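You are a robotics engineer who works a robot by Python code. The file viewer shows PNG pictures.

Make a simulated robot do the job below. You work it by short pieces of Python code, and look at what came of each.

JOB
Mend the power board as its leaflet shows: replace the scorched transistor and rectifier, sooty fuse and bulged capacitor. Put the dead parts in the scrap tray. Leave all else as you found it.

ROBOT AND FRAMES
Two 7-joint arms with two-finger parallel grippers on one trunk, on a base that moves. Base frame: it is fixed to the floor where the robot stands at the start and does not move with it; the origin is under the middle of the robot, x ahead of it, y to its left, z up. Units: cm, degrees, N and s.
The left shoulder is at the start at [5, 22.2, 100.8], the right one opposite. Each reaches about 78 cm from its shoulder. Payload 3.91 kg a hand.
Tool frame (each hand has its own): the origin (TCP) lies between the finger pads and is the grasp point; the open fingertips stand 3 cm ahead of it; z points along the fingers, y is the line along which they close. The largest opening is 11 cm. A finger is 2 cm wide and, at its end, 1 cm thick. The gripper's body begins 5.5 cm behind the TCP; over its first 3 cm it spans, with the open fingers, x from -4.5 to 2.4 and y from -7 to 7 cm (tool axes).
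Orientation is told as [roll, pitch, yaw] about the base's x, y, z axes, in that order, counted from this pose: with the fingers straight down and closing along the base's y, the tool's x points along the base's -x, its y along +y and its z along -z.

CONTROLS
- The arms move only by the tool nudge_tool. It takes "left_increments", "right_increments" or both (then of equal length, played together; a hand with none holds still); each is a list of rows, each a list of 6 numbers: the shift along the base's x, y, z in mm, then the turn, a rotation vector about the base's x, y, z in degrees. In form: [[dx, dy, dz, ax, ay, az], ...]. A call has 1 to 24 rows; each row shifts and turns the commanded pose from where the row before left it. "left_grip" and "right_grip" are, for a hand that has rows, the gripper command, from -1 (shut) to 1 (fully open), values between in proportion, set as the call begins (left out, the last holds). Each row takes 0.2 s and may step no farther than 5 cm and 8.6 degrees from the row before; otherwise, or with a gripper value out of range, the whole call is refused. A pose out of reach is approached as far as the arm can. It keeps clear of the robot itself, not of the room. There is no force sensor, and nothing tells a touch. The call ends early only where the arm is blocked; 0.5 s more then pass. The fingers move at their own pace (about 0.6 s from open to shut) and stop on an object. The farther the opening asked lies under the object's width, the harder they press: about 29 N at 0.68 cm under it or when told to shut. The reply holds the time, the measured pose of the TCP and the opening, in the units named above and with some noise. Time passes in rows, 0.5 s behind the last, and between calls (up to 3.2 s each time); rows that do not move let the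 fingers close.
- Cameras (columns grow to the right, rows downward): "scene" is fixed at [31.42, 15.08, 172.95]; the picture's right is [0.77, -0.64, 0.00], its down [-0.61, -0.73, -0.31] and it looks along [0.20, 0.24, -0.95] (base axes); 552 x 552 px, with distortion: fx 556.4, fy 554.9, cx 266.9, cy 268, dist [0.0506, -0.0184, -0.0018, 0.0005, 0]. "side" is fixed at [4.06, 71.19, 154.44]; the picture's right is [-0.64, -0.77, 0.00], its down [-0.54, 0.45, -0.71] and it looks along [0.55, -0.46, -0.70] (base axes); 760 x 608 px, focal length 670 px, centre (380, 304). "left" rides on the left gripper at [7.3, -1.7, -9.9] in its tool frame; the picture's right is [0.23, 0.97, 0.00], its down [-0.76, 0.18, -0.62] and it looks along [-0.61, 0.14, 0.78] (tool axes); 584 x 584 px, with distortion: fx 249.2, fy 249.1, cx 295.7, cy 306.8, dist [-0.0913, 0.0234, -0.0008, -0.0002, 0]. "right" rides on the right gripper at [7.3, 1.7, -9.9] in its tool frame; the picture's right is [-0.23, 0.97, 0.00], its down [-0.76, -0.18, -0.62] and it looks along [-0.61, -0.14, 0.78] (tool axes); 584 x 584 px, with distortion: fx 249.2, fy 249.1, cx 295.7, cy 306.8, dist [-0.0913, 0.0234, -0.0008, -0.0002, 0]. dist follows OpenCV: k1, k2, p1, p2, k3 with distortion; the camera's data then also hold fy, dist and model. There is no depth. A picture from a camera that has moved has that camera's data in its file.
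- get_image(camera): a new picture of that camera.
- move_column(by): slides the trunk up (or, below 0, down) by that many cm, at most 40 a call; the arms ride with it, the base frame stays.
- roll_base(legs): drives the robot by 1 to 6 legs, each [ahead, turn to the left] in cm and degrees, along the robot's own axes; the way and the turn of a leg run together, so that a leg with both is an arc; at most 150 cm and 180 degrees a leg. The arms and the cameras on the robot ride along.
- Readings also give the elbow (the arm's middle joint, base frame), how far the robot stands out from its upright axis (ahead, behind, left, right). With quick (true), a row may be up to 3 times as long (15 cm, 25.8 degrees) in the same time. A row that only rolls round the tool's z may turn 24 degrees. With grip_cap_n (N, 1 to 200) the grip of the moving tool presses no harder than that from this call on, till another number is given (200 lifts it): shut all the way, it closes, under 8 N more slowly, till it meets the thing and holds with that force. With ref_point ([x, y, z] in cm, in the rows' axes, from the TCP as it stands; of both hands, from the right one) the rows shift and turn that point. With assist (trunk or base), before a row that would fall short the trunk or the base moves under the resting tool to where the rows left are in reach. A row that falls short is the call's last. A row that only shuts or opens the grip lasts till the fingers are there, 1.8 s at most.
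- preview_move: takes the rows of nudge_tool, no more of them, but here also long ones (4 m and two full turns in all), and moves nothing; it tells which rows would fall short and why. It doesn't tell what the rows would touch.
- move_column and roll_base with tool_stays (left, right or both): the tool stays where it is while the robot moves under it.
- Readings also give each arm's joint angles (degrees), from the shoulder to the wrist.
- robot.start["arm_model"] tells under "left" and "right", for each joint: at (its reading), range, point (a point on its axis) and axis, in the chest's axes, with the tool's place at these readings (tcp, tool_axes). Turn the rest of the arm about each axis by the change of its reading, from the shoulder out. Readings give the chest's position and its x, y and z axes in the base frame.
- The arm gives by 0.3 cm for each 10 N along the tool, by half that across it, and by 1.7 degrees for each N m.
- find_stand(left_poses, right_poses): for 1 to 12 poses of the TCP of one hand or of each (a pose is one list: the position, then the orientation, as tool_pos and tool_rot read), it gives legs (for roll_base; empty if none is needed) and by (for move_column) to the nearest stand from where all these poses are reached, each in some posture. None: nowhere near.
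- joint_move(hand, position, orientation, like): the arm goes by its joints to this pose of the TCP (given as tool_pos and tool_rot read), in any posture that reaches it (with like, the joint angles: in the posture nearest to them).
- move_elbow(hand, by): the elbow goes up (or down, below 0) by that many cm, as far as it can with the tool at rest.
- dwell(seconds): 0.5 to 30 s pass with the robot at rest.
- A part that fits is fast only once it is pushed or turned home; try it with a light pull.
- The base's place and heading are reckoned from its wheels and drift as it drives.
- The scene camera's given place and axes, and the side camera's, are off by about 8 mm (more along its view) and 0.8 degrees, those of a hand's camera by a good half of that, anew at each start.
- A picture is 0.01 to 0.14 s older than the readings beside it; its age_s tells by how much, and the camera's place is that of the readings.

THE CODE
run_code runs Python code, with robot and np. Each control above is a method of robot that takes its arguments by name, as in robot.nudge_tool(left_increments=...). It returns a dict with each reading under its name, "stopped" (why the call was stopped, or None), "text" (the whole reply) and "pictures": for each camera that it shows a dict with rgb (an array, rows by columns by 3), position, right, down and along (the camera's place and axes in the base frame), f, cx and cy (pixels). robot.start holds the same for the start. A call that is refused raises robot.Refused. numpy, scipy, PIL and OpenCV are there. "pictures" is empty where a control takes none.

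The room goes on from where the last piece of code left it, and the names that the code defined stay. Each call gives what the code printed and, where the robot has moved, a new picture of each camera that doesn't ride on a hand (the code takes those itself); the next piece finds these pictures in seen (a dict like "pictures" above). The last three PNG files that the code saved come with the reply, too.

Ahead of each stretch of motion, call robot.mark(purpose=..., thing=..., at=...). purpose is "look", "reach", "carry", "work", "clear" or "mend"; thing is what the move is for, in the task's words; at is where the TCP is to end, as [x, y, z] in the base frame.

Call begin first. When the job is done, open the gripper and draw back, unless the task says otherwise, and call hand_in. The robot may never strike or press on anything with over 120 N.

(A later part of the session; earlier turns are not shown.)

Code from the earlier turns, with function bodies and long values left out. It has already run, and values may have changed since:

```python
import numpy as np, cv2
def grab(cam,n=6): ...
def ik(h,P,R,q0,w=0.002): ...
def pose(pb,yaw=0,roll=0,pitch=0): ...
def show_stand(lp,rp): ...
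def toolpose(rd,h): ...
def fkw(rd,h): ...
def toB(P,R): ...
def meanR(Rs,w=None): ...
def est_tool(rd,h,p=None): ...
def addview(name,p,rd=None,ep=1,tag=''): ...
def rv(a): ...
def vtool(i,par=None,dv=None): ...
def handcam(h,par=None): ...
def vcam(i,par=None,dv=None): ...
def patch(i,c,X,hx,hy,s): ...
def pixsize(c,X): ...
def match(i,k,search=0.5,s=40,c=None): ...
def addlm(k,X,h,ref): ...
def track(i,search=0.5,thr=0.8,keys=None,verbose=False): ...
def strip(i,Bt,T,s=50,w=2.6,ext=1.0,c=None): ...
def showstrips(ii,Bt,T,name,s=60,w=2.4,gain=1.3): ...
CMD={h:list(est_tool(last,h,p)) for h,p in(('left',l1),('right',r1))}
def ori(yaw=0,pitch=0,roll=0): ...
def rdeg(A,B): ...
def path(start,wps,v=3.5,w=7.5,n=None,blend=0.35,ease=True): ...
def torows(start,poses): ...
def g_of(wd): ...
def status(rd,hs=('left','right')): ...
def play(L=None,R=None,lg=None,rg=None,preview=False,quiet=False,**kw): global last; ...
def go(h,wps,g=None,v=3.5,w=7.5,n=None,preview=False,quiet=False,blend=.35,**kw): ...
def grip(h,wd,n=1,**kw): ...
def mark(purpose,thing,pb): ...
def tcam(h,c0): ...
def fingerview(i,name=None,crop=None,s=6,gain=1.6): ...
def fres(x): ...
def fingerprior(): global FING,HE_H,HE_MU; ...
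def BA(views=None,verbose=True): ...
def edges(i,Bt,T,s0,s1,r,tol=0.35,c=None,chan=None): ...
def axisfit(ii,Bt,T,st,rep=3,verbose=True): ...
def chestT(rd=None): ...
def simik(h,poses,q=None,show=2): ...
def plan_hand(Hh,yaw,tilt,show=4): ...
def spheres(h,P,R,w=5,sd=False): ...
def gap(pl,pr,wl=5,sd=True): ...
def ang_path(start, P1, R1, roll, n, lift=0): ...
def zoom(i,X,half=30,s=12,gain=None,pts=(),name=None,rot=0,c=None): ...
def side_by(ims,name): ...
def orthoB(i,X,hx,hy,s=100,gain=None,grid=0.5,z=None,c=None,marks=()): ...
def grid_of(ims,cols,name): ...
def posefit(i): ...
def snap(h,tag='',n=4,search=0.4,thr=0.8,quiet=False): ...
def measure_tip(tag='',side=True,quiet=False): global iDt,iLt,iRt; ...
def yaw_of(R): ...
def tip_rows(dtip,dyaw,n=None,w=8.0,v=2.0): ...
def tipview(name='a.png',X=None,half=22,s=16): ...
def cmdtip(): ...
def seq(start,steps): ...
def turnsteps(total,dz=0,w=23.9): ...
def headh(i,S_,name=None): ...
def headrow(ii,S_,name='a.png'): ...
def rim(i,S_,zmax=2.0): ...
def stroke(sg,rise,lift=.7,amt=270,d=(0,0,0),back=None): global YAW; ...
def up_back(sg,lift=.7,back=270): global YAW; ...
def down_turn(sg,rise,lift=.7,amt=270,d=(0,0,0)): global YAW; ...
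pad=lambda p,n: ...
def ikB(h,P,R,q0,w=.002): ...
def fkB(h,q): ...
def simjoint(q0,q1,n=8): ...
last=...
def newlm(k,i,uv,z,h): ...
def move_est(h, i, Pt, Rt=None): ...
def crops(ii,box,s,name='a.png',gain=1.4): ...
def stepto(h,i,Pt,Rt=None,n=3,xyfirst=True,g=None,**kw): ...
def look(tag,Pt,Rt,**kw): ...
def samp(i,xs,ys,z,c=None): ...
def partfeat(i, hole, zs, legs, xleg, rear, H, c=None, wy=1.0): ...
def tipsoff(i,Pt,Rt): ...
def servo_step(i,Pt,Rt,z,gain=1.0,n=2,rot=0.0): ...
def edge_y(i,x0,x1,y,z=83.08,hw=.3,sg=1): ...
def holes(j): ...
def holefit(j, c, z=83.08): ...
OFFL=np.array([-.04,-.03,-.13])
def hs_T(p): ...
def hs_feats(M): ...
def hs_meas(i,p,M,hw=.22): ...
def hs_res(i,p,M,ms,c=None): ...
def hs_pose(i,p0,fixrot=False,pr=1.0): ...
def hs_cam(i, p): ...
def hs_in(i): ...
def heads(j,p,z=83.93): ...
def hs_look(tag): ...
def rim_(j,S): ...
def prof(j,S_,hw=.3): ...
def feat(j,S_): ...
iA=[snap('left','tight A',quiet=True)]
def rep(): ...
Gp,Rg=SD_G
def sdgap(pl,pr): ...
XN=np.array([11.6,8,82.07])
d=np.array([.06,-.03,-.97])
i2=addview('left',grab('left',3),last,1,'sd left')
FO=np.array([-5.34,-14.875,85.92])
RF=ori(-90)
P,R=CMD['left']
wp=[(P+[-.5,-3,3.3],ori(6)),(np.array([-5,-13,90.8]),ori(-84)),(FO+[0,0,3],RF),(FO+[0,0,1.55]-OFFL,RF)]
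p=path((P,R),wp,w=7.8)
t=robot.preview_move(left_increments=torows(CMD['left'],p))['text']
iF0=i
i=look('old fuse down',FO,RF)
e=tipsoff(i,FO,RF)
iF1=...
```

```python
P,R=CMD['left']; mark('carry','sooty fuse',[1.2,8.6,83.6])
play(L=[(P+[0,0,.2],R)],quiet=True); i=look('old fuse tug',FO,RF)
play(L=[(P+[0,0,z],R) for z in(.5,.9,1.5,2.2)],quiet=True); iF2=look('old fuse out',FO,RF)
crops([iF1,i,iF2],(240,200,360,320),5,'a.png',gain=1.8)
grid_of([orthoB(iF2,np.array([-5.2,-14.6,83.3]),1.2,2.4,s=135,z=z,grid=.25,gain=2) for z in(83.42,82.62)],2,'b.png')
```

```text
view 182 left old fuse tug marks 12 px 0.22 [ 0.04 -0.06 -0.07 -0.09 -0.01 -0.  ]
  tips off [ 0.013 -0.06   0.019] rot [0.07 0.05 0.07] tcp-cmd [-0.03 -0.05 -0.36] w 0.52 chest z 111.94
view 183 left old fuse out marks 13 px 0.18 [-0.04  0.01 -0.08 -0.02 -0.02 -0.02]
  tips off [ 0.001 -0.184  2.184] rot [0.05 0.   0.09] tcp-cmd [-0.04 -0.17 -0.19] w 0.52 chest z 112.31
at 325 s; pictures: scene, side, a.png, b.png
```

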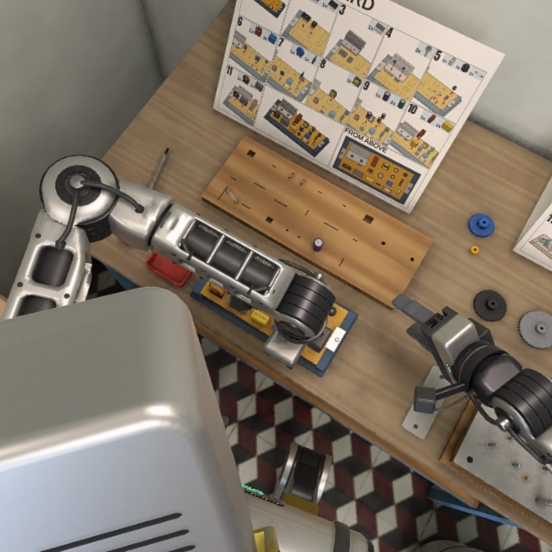

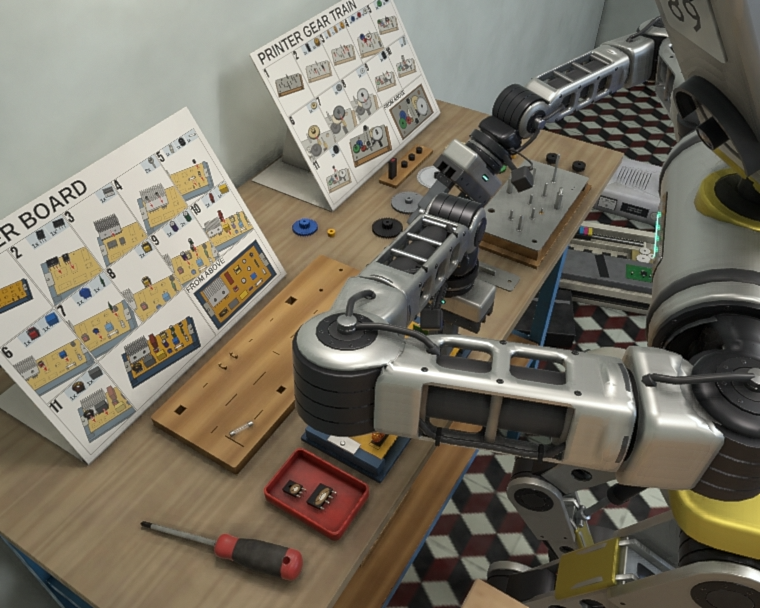

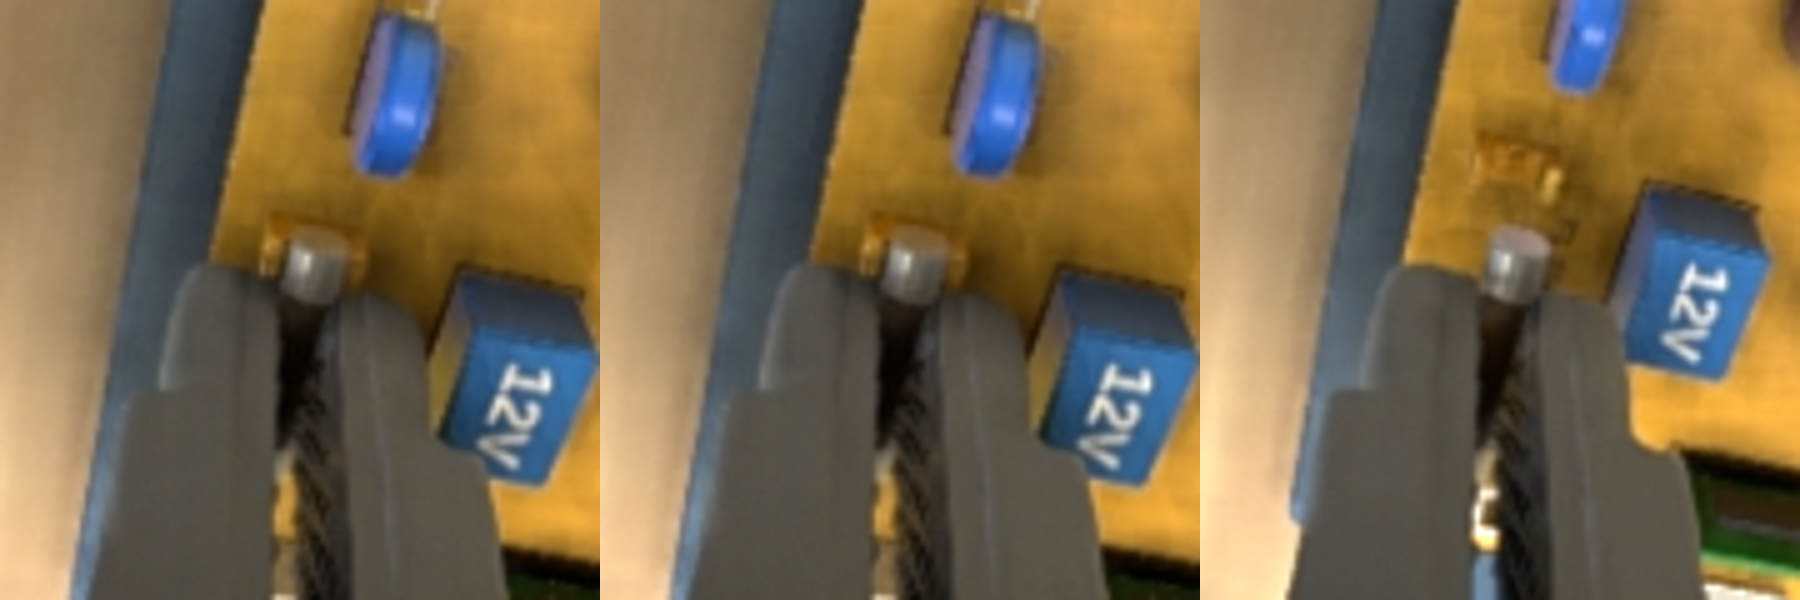

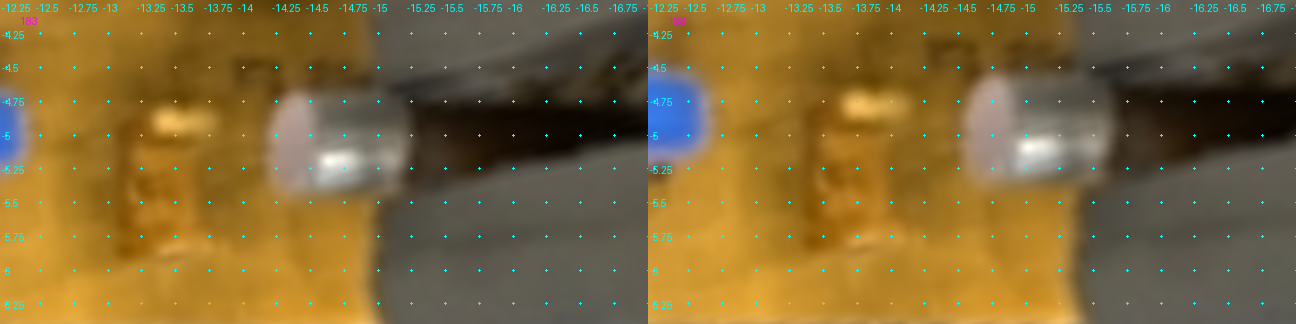

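```python
js=[92,97,iA[-1],174,170]
for j in js: print(j,vcam(j)['C'].round(1))
grid_of([orthoB(j,np.array([-1.7,10,80.5]),6.0,4.4,s=52,z=z,grid=1) for z in(80.3,81.7) for j in (97,iA[-1],170)],3,'b.png')
```

```text
92 [-6.1  9.3 93.8]
97 [-9.5  8.3 94. ]
168 [-7.  17.8 97.4]
174 [-3.7 17.4 94.5]
170 [  5.1   5.2 119.1]
at 325 s; pictures: b.png
```

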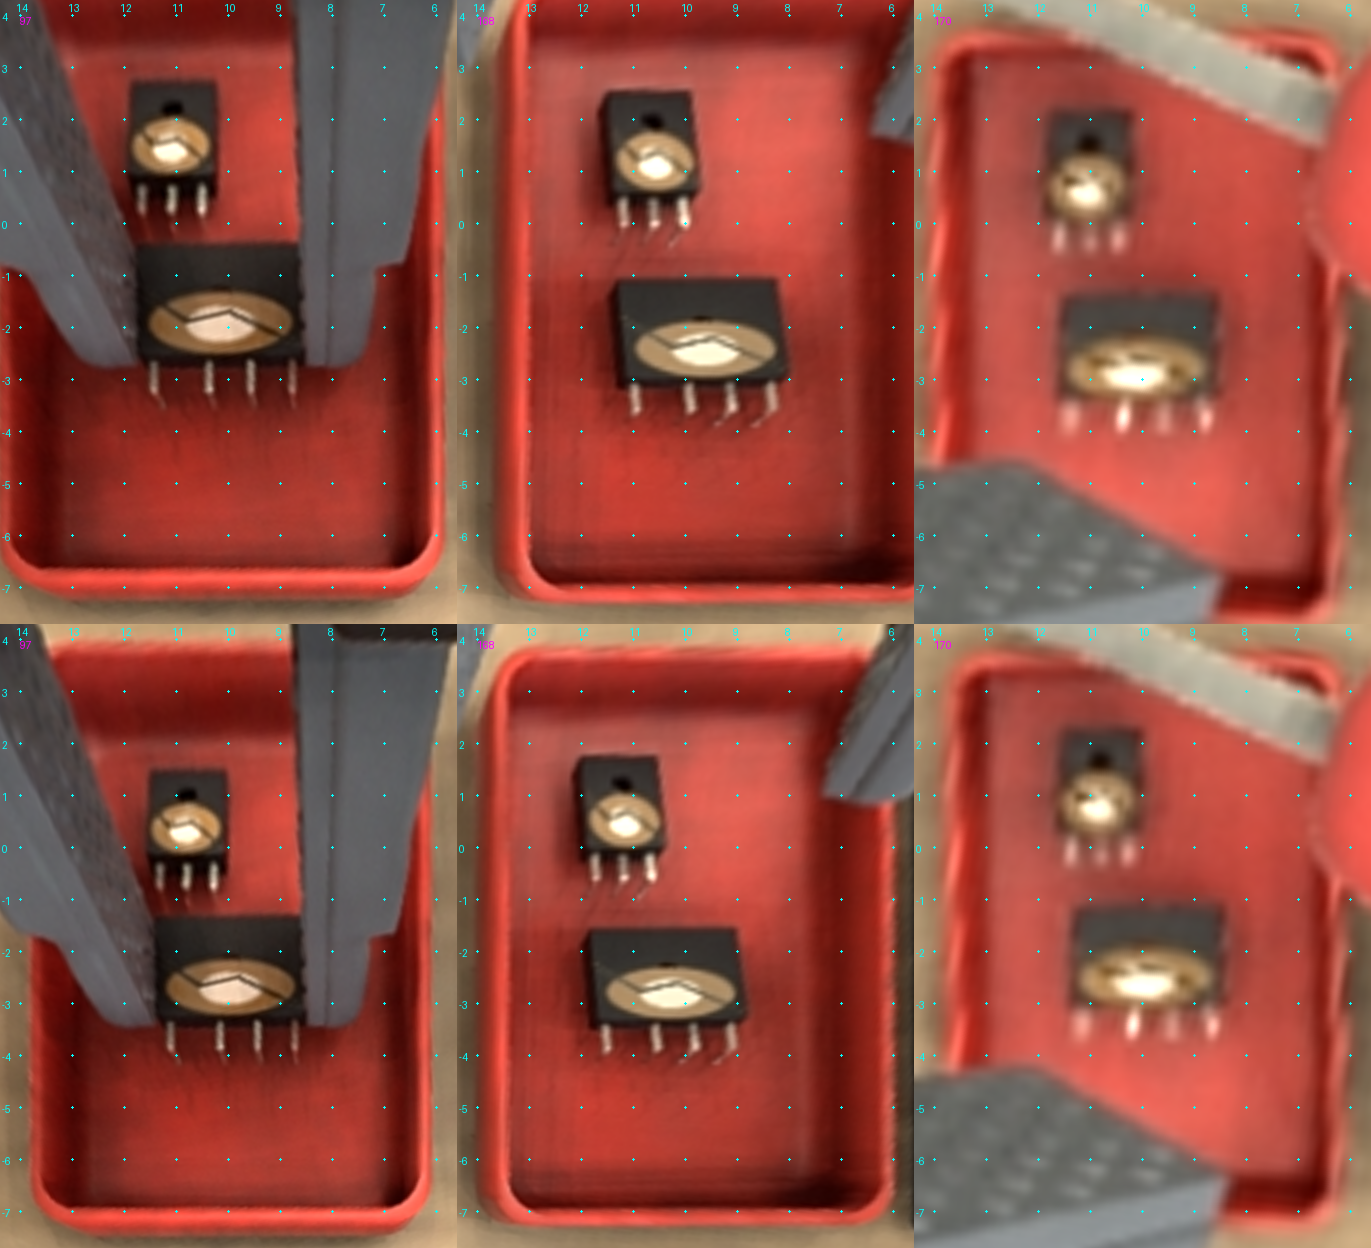

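```python
FT_=np.array([1.15,8.47,83.52]); RT_=ori(-113)
P,R=CMD['left']
wp=[(P+[.4,1.8,1.9],ori(-92)),(np.array([.9,6.5,90.0]),ori(-111)),(FT_+[0,0,3.3]-OFFL,RT_),(FT_+[0,0,1.5]-OFFL,RT_)]
p=path((P,R),wp,v=3.3); print([q[0].round(1).tolist() for q in p])
play(L=p)
i=look('fuse over tray',FT_,RT_)
servo_step(i,FT_,RT_,0.0,gain=.6,n=2)
i=look('fuse in tray',FT_,RT_)
crops([i],(180,130,440,380),3,'a.png',gain=1.6)
```

```text
[[-5.0, -13.8, 89.4], [-4.3, -11.1, 90.1], [-3.4, -8.0, 90.1], [-2.5, -5.0, 90.1], [-1.6, -1.9, 90.1], [-0.7, 1.1, 90.1], [0.2, 4.1, 90.0], [0.9, 6.7, 89.1], [1.2, 8.3, 86.7], [1.2, 8.5, 85.1]]
left B [ 1.18  8.36 85.05] err [-0.01 -0.14 -0.1 ] [0.3 0.4 0.2] w 0.52 q [89.7, 46.3, -104.4, 102.7, 86.6, -76.2, -68.4] elb [-20.  26. 111.]
t 327.2 chest [16.39, 9.85, 111.75] stopped None
view 184 left fuse over tray marks 10 px 0.16 [-0.02  0.03 -0.06  0.03  0.04  0.01]
  tips off [-0.009 -0.081  1.433] rot [0.31 0.37 0.22] tcp-cmd [-0.03 -0.13 -0.2 ] w 0.52 chest z 111.75
view 185 left fuse in tray marks 8 px 0.16 [-0.02 -0.02 -0.03  0.03  0.04  0.04]
  tips off [-0.106 -0.044  0.045] rot [0.3  0.38 0.27] tcp-cmd [-0.13 -0.14 -0.15] w 0.52 chest z 111.74
at 328 s; pictures: scene, side, a.png
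```

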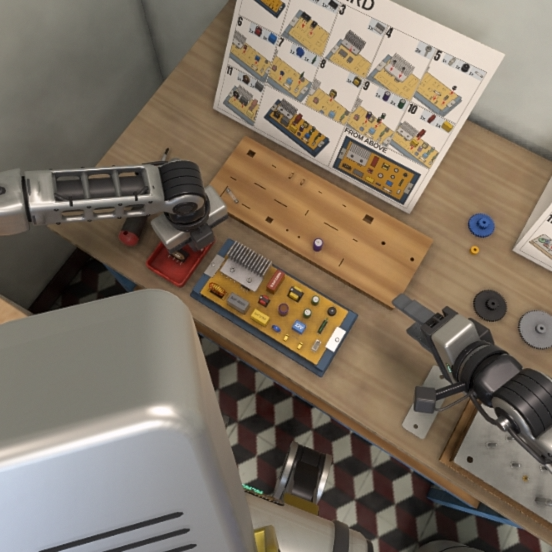

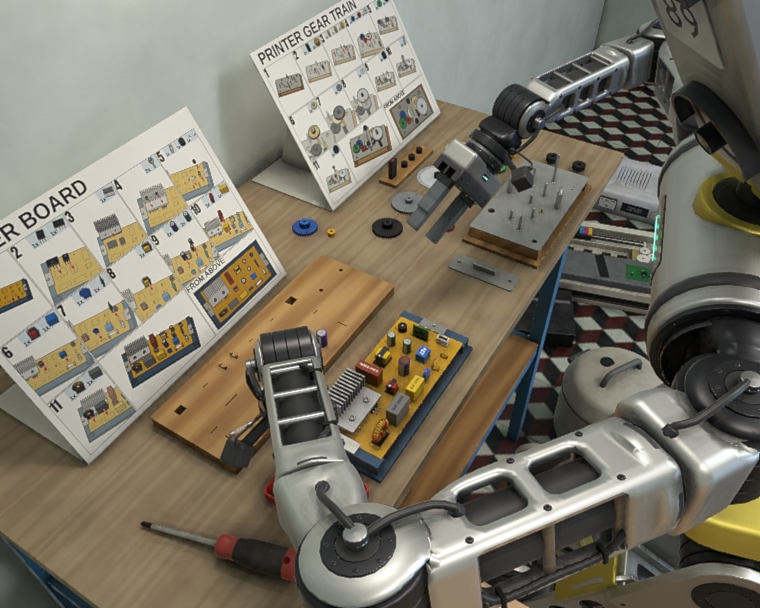

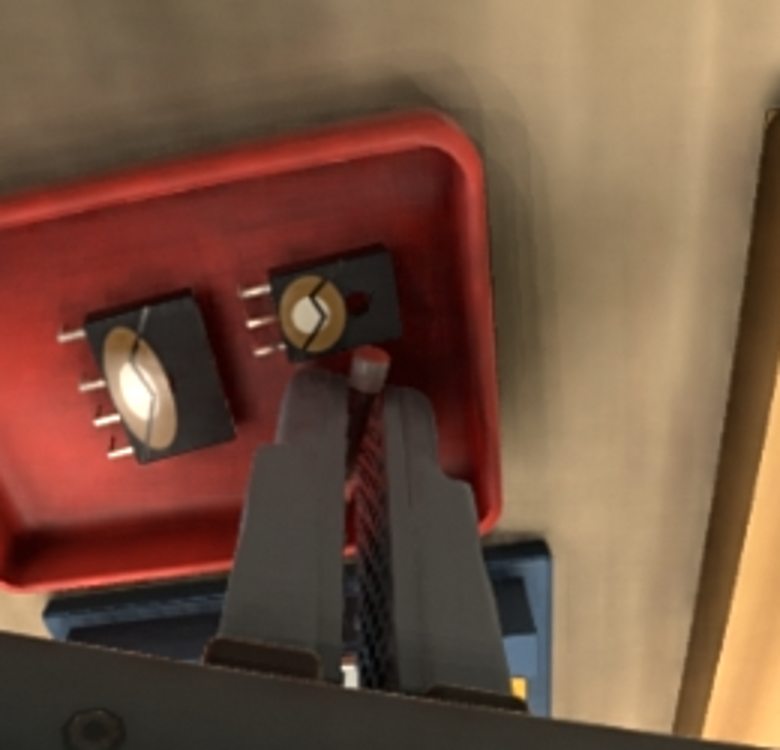

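```python
FN=np.array([11.58,8.02,84.80]); RN=ori(-112.1)
P,R=CMD['left']; mark('clear','sooty fuse',P+[0,0,3])
play(L=[(P,R),(P,R),(P+[0,0,.9],R)],lg=1.05,quiet=True)
i=addview('left',grab('left',3),last,1,'fuse dropped'); w_=last['left_gripper_width']
mark('reach','new fuse',FN)
go('left',[(P+[0.6,0,3.4],R),(FN+[-1,0,2.4],RN),(FN+[0,0,1.1]-OFFL,RN)],v=2.6)
iN0=look('over new fuse',FN,RN)
crops([i,iN0],(180,130,440,380),3,'a.png',gain=1.4)
orthoB(iN0,XN,2.2,2.6,s=130,z=82.07,grid=.25).save('b.png')
```

```text
left B [11.51  8.03 85.73] err [-0.11 -0.02 -0.3 ] [-0.1 -0.1 -0.2] w 1.01 q [87.6, 29.9, -100.3, 72.5, 91.5, -78.3, -82.0] elb [-14.  20. 110.]
t 330.8 chest [16.54, 9.84, 111.93] stopped None
view 187 left over new fuse marks 7 px 0.13 [0.02 0.03 0.07 0.02 0.01 0.01]
  tips off [-0.008  0.03   0.945] rot [-0.04 -0.14 -0.15] tcp-cmd [-0.06  0.   -0.28] w 1.01 chest z 111.93
at 331 s; pictures: scene, side, a.png, b.png
```

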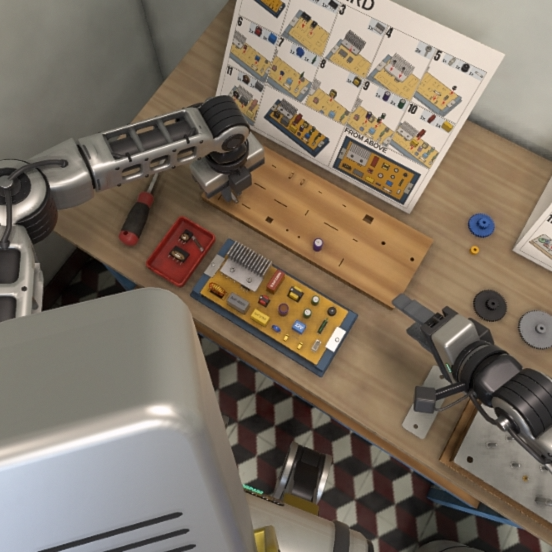

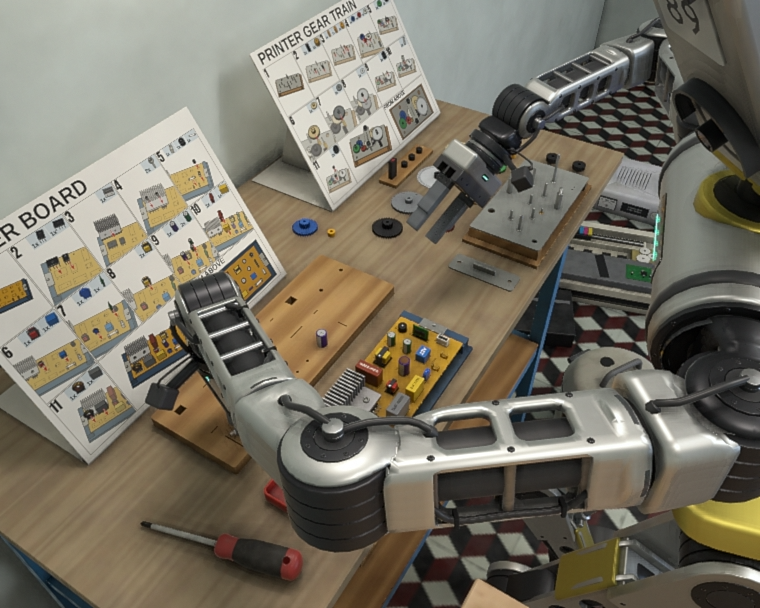

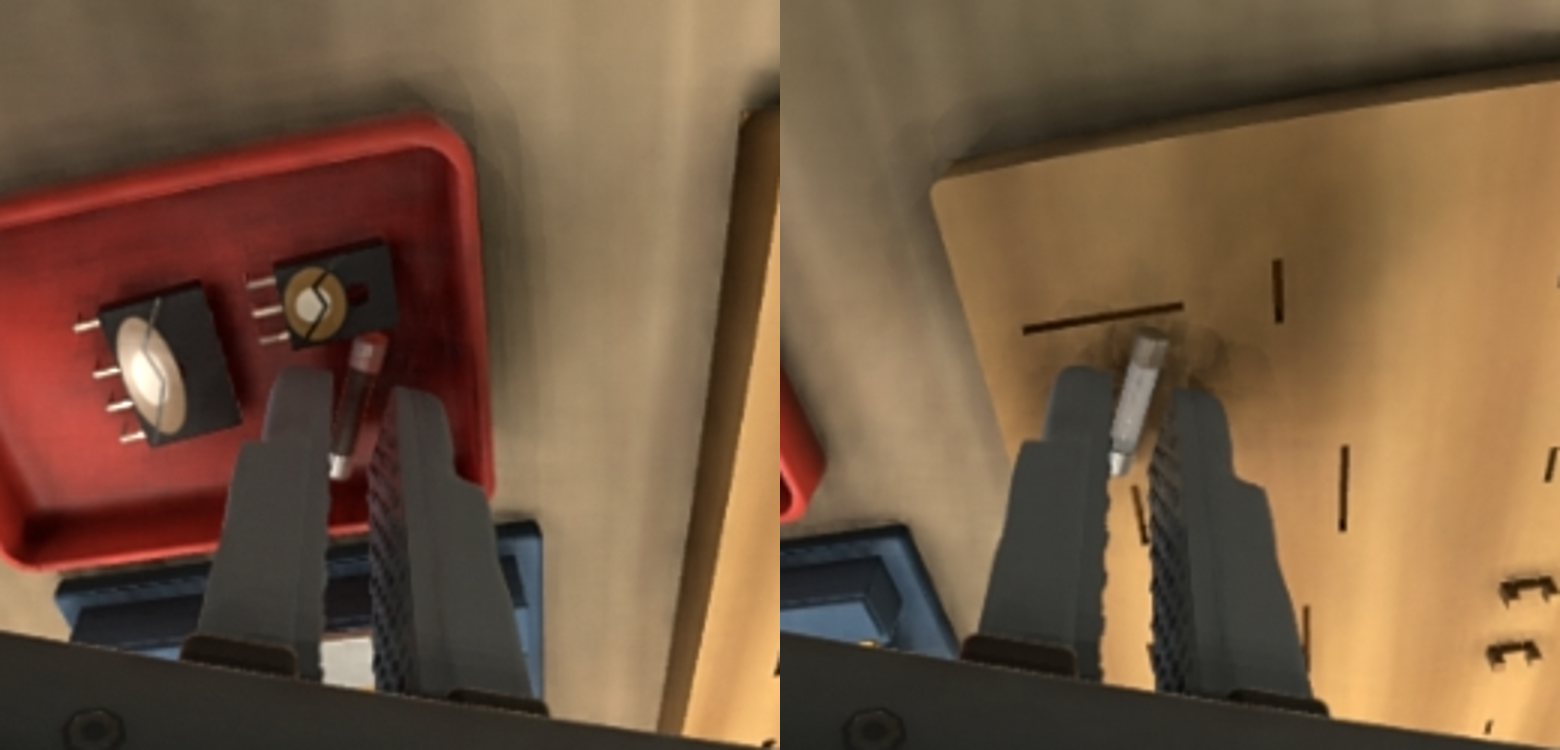

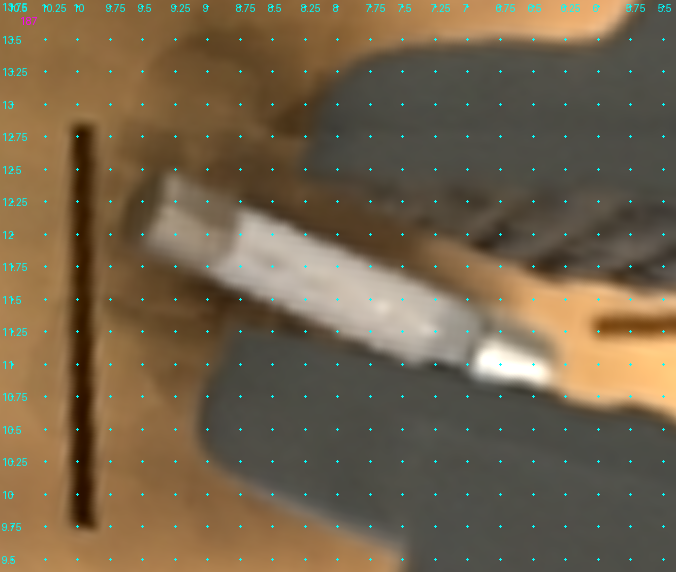

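```python
servo_step(iN0,FN,RN,-0.04,gain=.6,n=2)
i=look('new fuse down',FN,RN); e=tipsoff(i,FN,RN)
if abs(e[2])<.08 and np.hypot(e[0],e[1])<.12:
    grip('left',0,quiet=True); iN1=look('new fuse gripped',FN,RN)
    crops([i,iN1,iF1],(240,200,360,320),5,'a.png',gain=1.8)
else: crops([i],(240,200,360,320),6,'a.png',gain=1.8)
```

```text
view 188 left new fuse down marks 8 px 0.14 [-0.07  0.08  0.04  0.02  0.03 -0.01]
  tips off [ 0.039 -0.03   0.118] rot [ 0.03 -0.21 -0.13] tcp-cmd [-0.02 -0.04 -0.13] w 1.01 chest z 111.93
at 332 s; pictures: scene, side, a.png
```

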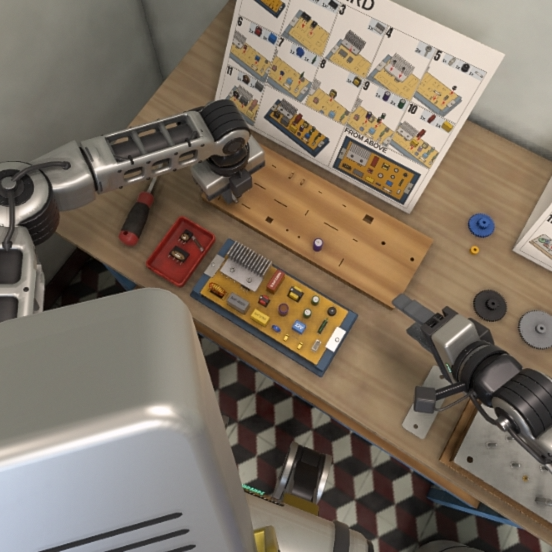

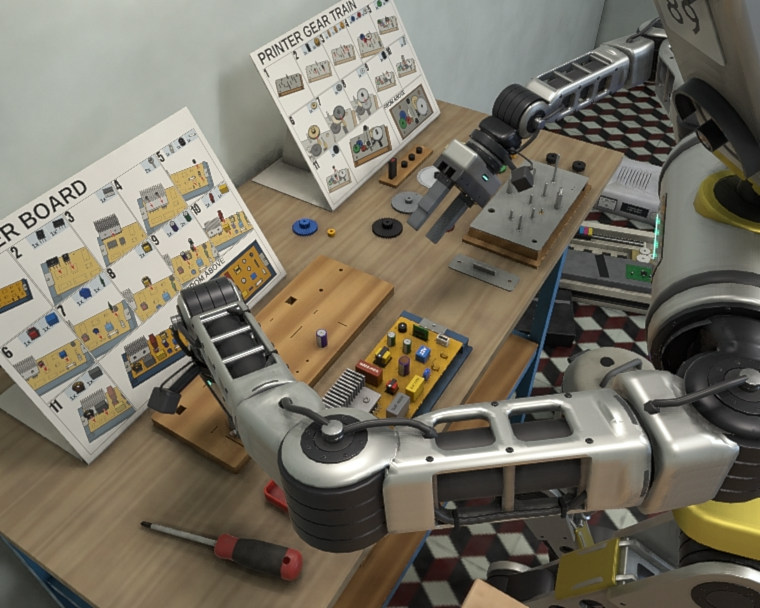

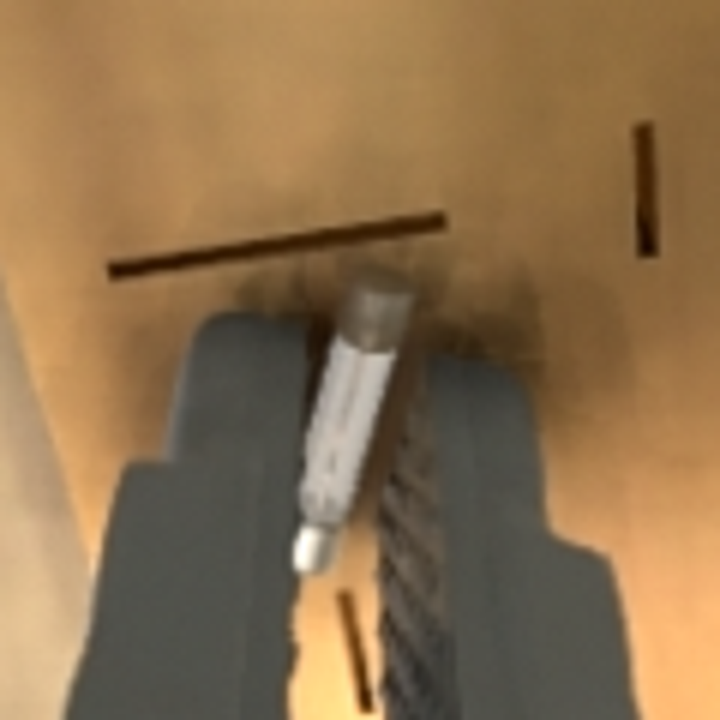

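```python
P,R=CMD['left']; play(L=[(P+[-.02,.02,-.125],R)],quiet=True)
grip('left',0,quiet=True); iN1=look('new fuse gripped',FN,RN)
crops([i,iN1,iF1],(240,200,360,320),5,'a.png',gain=1.8)
```

```text
view 189 left new fuse gripped marks 7 px 0.11 [-0.03  0.04  0.05  0.02  0.02 -0.01]
  tips off [ 0.042 -0.032 -0.008] rot [ 0.02 -0.27 -0.14] tcp-cmd [ 0.   -0.06 -0.13] w 0.53 chest z 111.93
at 333 s; pictures: scene, side, a.png
```

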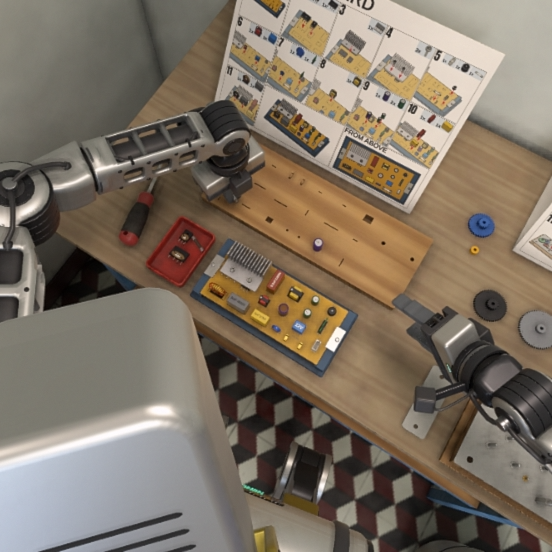

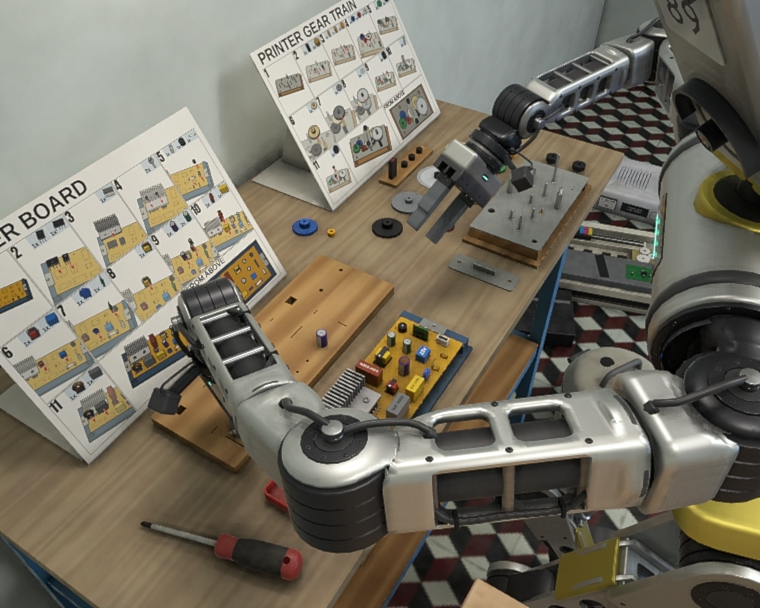

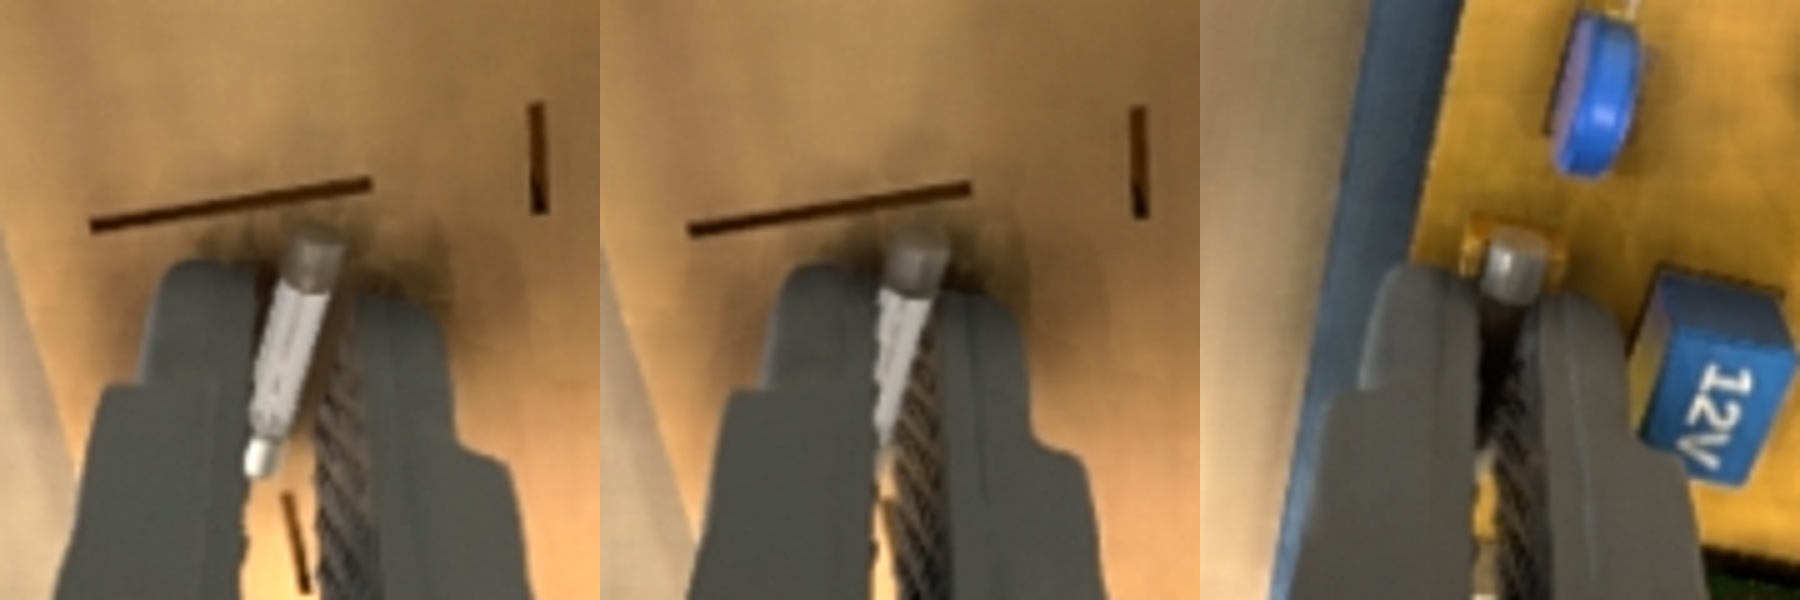

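```python
FS=np.array([-5.34,-14.89,86.05])
P,R=CMD['left']; mark('carry','new fuse',FS)
wp=[(P+[-.3,-.3,3.0],R),(np.array([7.5,2.5,90.2]),ori(-107)),(np.array([-4.6,-13.6,90.0]),ori(-91)),(FS+[0,0,2.6]-OFFL,RF),(FS+[0,0,1.05]-OFFL,RF)]
go('left',wp,v=3.2)
iN2=look('fuse over clips',FS,RF)
crops([iN1,iN2,iF2],(240,200,360,320),5,'a.png',gain=1.8)
zf=vtool(iN2)[0][2]-2.72
grid_of([orthoB(iN2,np.array([-5.2,-14.6,83.3]),1.2,2.4,s=135,z=z,grid=.25,gain=2) for z in(83.42,zf)]+[orthoB(iF2,np.array([-5.2,-14.6,83.3]),1.2,2.4,s=135,z=vtool(iF2)[0][2]-2.61,grid=.25,gain=2),orthoB(iF1,np.array([-5.2,-14.6,83.3]),1.2,2.4,s=135,z=83.33,grid=.25,gain=2)],2,'b.png')
```

```text
left B [ -5.31 -14.89  86.87] err [-0.01 -0.03 -0.36] [ 0.2 -0.  -0.3] w 0.53 q [91.6, 12.9, -102.8, 110.9, 86.9, -77.9, -4.4] elb [-10.  13. 112.]
t 335.3 chest [16.47, 9.87, 111.8] stopped None
view 190 left fuse over clips marks 13 px 0.17 [-0.   -0.04 -0.03 -0.08 -0.02  0.03]
  tips off [ 0.029 -0.056  0.785] rot [ 0.08 -0.1  -0.17] tcp-cmd [-0.02 -0.09 -0.4 ] w 0.53 chest z 111.8
at 335 s; pictures: scene, side, a.png, b.png
```

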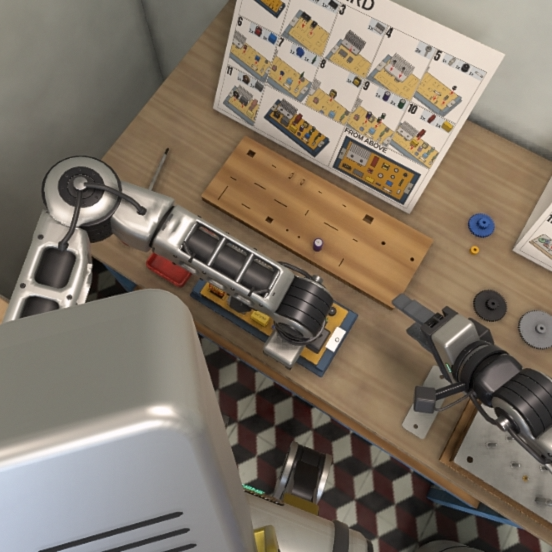

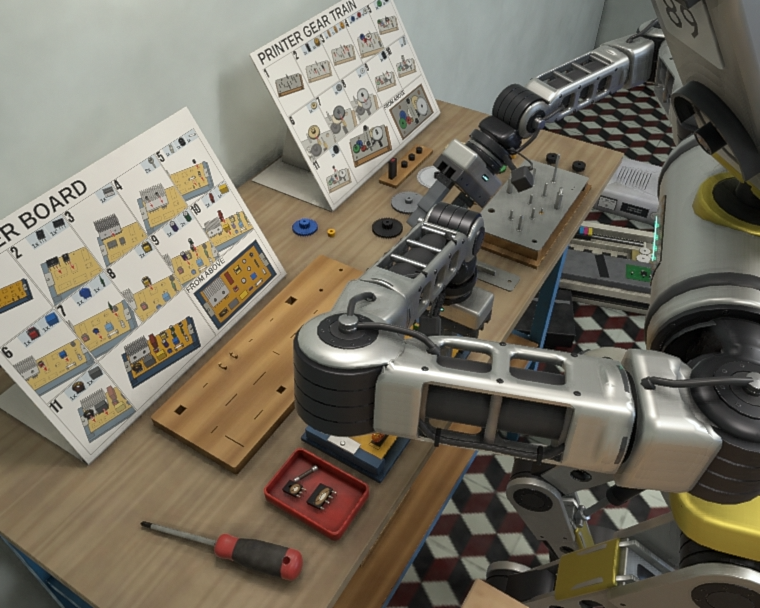

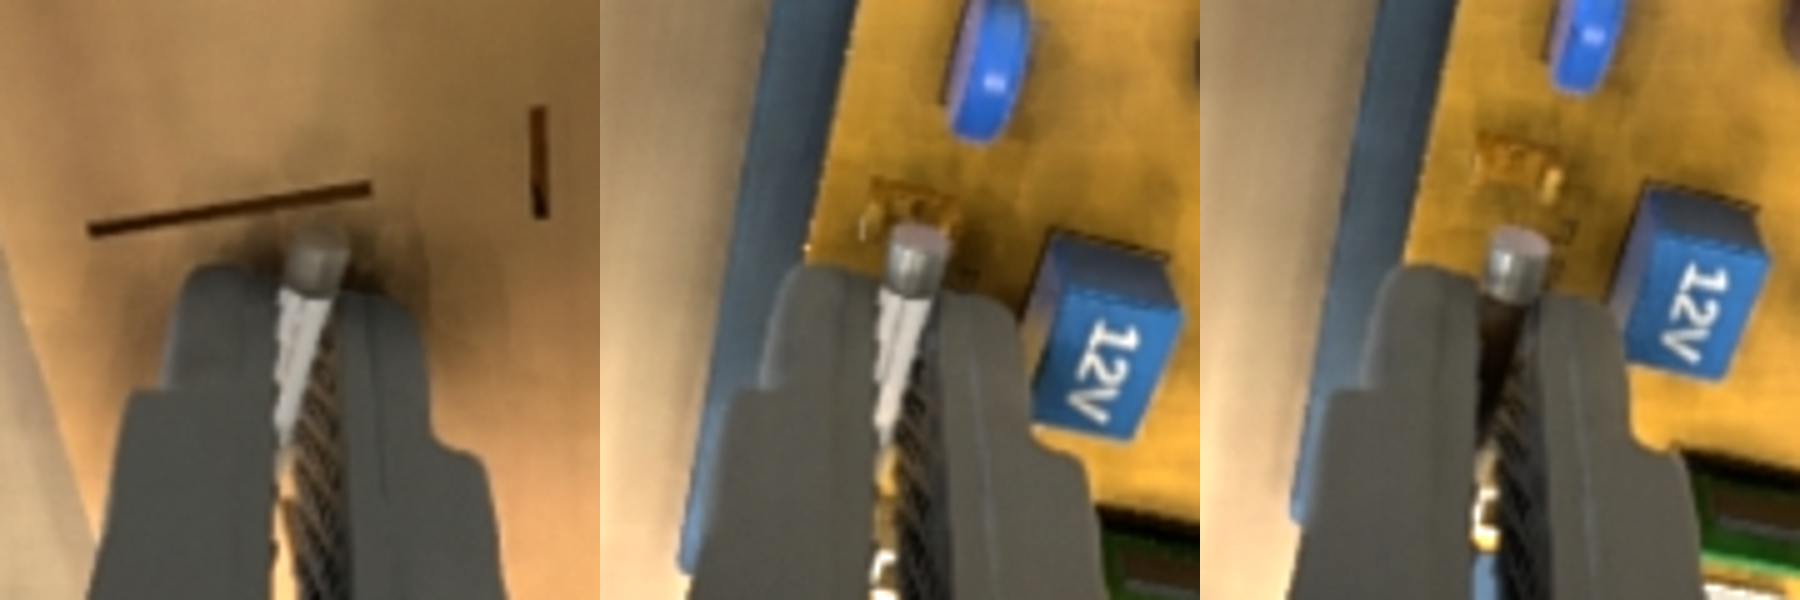

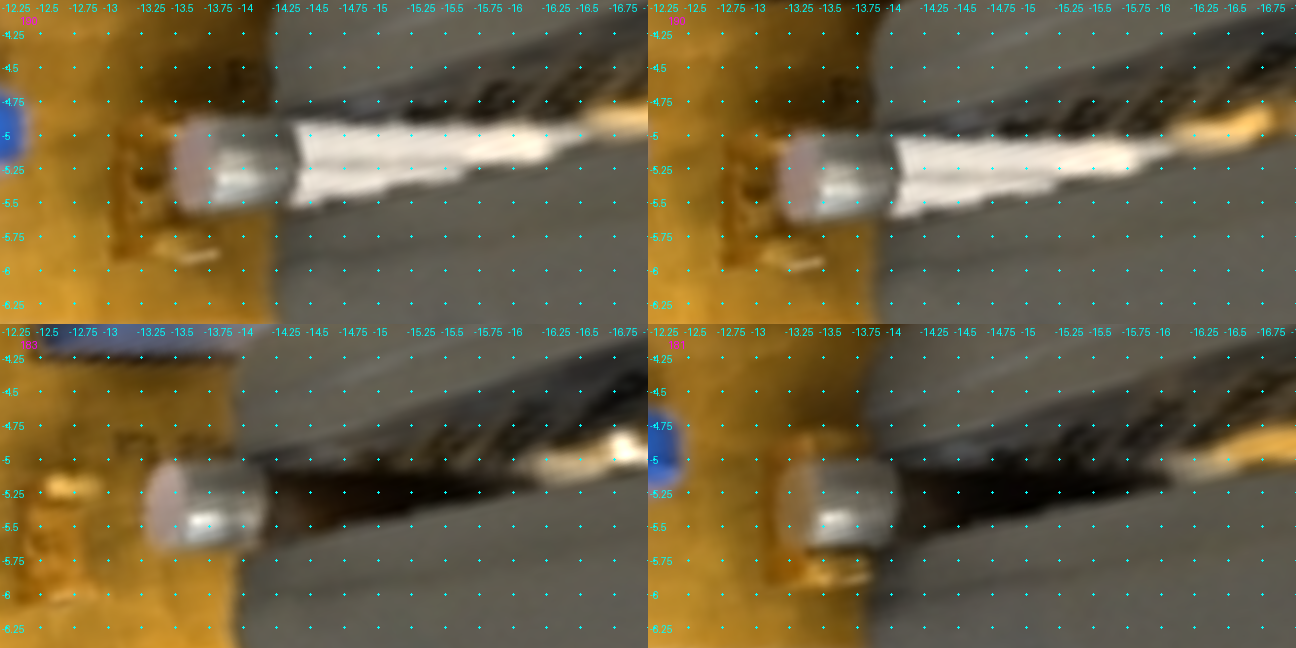

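```python
FS=np.array([-5.335,-14.92,86.05])
servo_step(iN2,FS,RF,0.33,gain=.5,n=2)
i=look('fuse at clips',FS,RF); e=tipsoff(i,FS,RF)
if abs(e[0])<.1 and abs(e[1])<.12:
    servo_step(i,FS,RF,-0.33,gain=.8,n=1) if False else None
    P,R=CMD['left']; d=np.array([-.8*e[0],-.8*e[1],-e[2]-.35]); mark('work','new fuse',FS)
    play(L=[(P+d*[1,1,f],R) for f in(.2,.5,.8,1)],quiet=True)
    iN3=look('fuse pressed',FS,RF)
    crops([i,iN3,iF1],(240,200,360,320),5,'a.png',gain=1.8)
```

```text
view 191 left fuse at clips marks 12 px 0.2 [ 0.06 -0.03  0.01 -0.13 -0.04  0.04]
  tips off [0.011 0.018 0.439] rot [ 0.11 -0.12 -0.23] tcp-cmd [-0.02 -0.06 -0.29] w 0.53 chest z 111.8
view 192 left fuse pressed marks 11 px 0.17 [-0.02 -0.04 -0.07 -0.1  -0.03  0.02]
  tips off [ 0.016  0.01  -0.022] rot [ 0.05 -0.14 -0.13] tcp-cmd [-0.01 -0.05  0.04] w 0.53 chest z 111.8
at 337 s; pictures: scene, side, a.png
```

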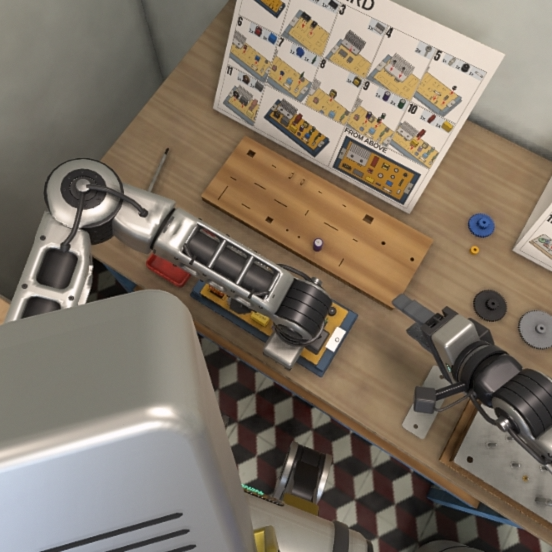

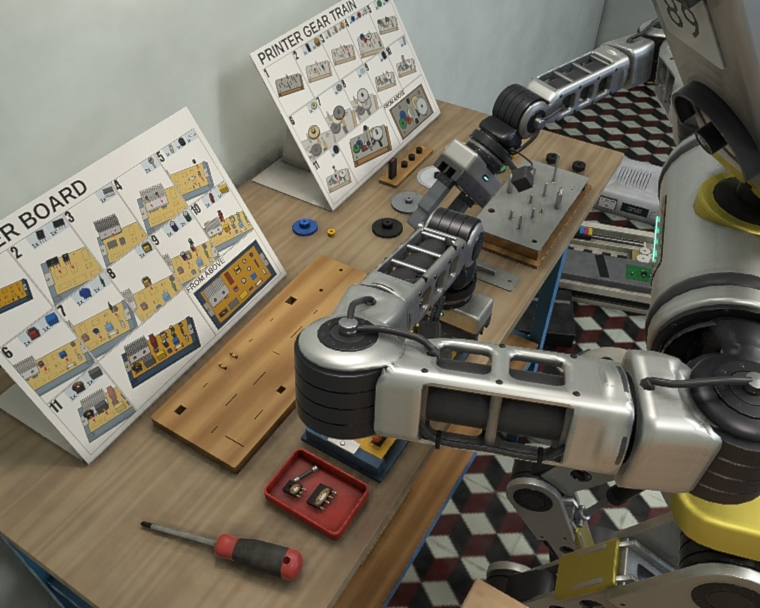

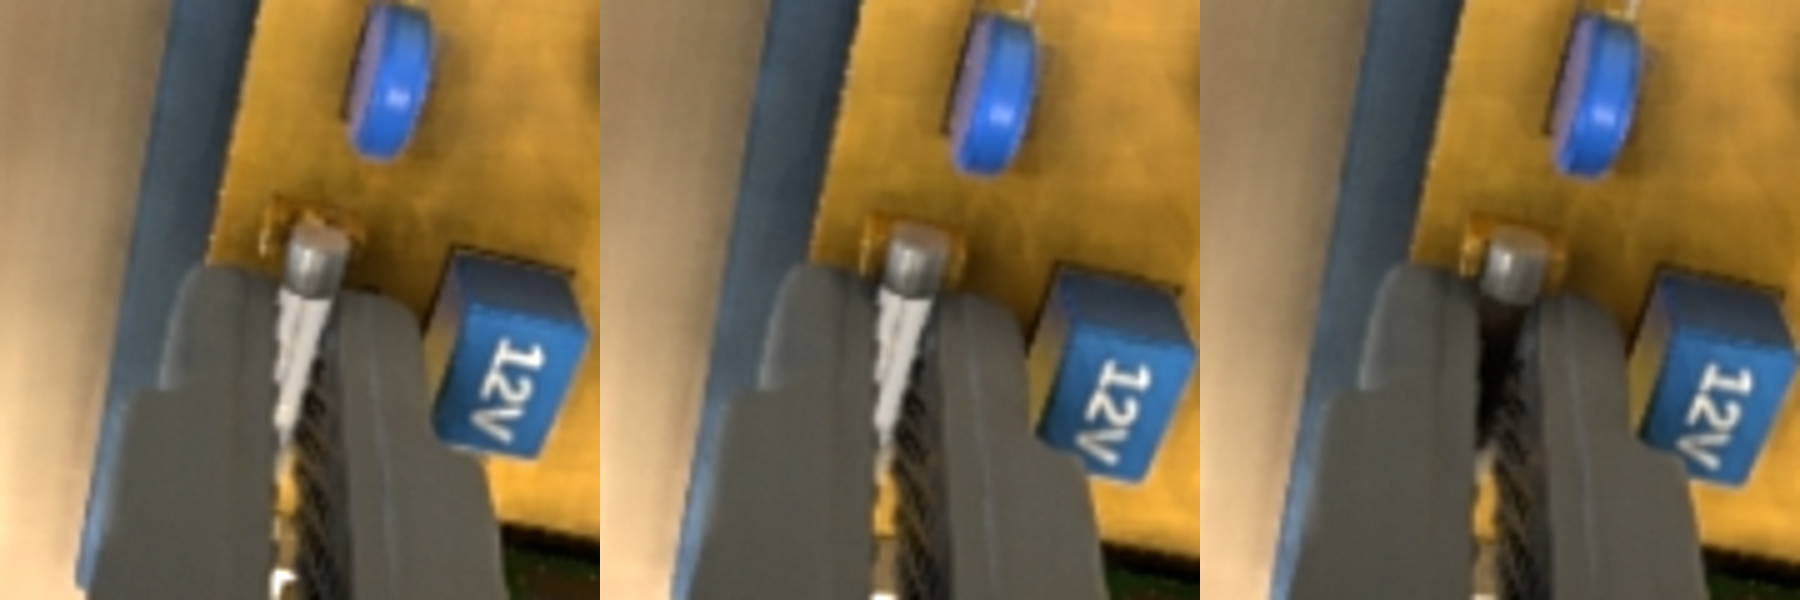

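```python
P,R=CMD['left']; play(L=[(P+[0,0,.2],R),(P+[0,0,.40],R)],quiet=True)
iN4=look('fuse pull test',FS,RF)
crops([iN3,iN4,182],(240,200,360,320),5,'a.png',gain=1.8)
```

```text
view 193 left fuse pull test marks 12 px 0.17 [-0.02 -0.04 -0.07 -0.09  0.02  0.12]
  tips off [ 0.013  0.01  -0.045] rot [ 0.07 -0.1  -0.14] tcp-cmd [-0.01 -0.05 -0.38] w 0.53 chest z 111.78
at 338 s; pictures: scene, side, a.png
```

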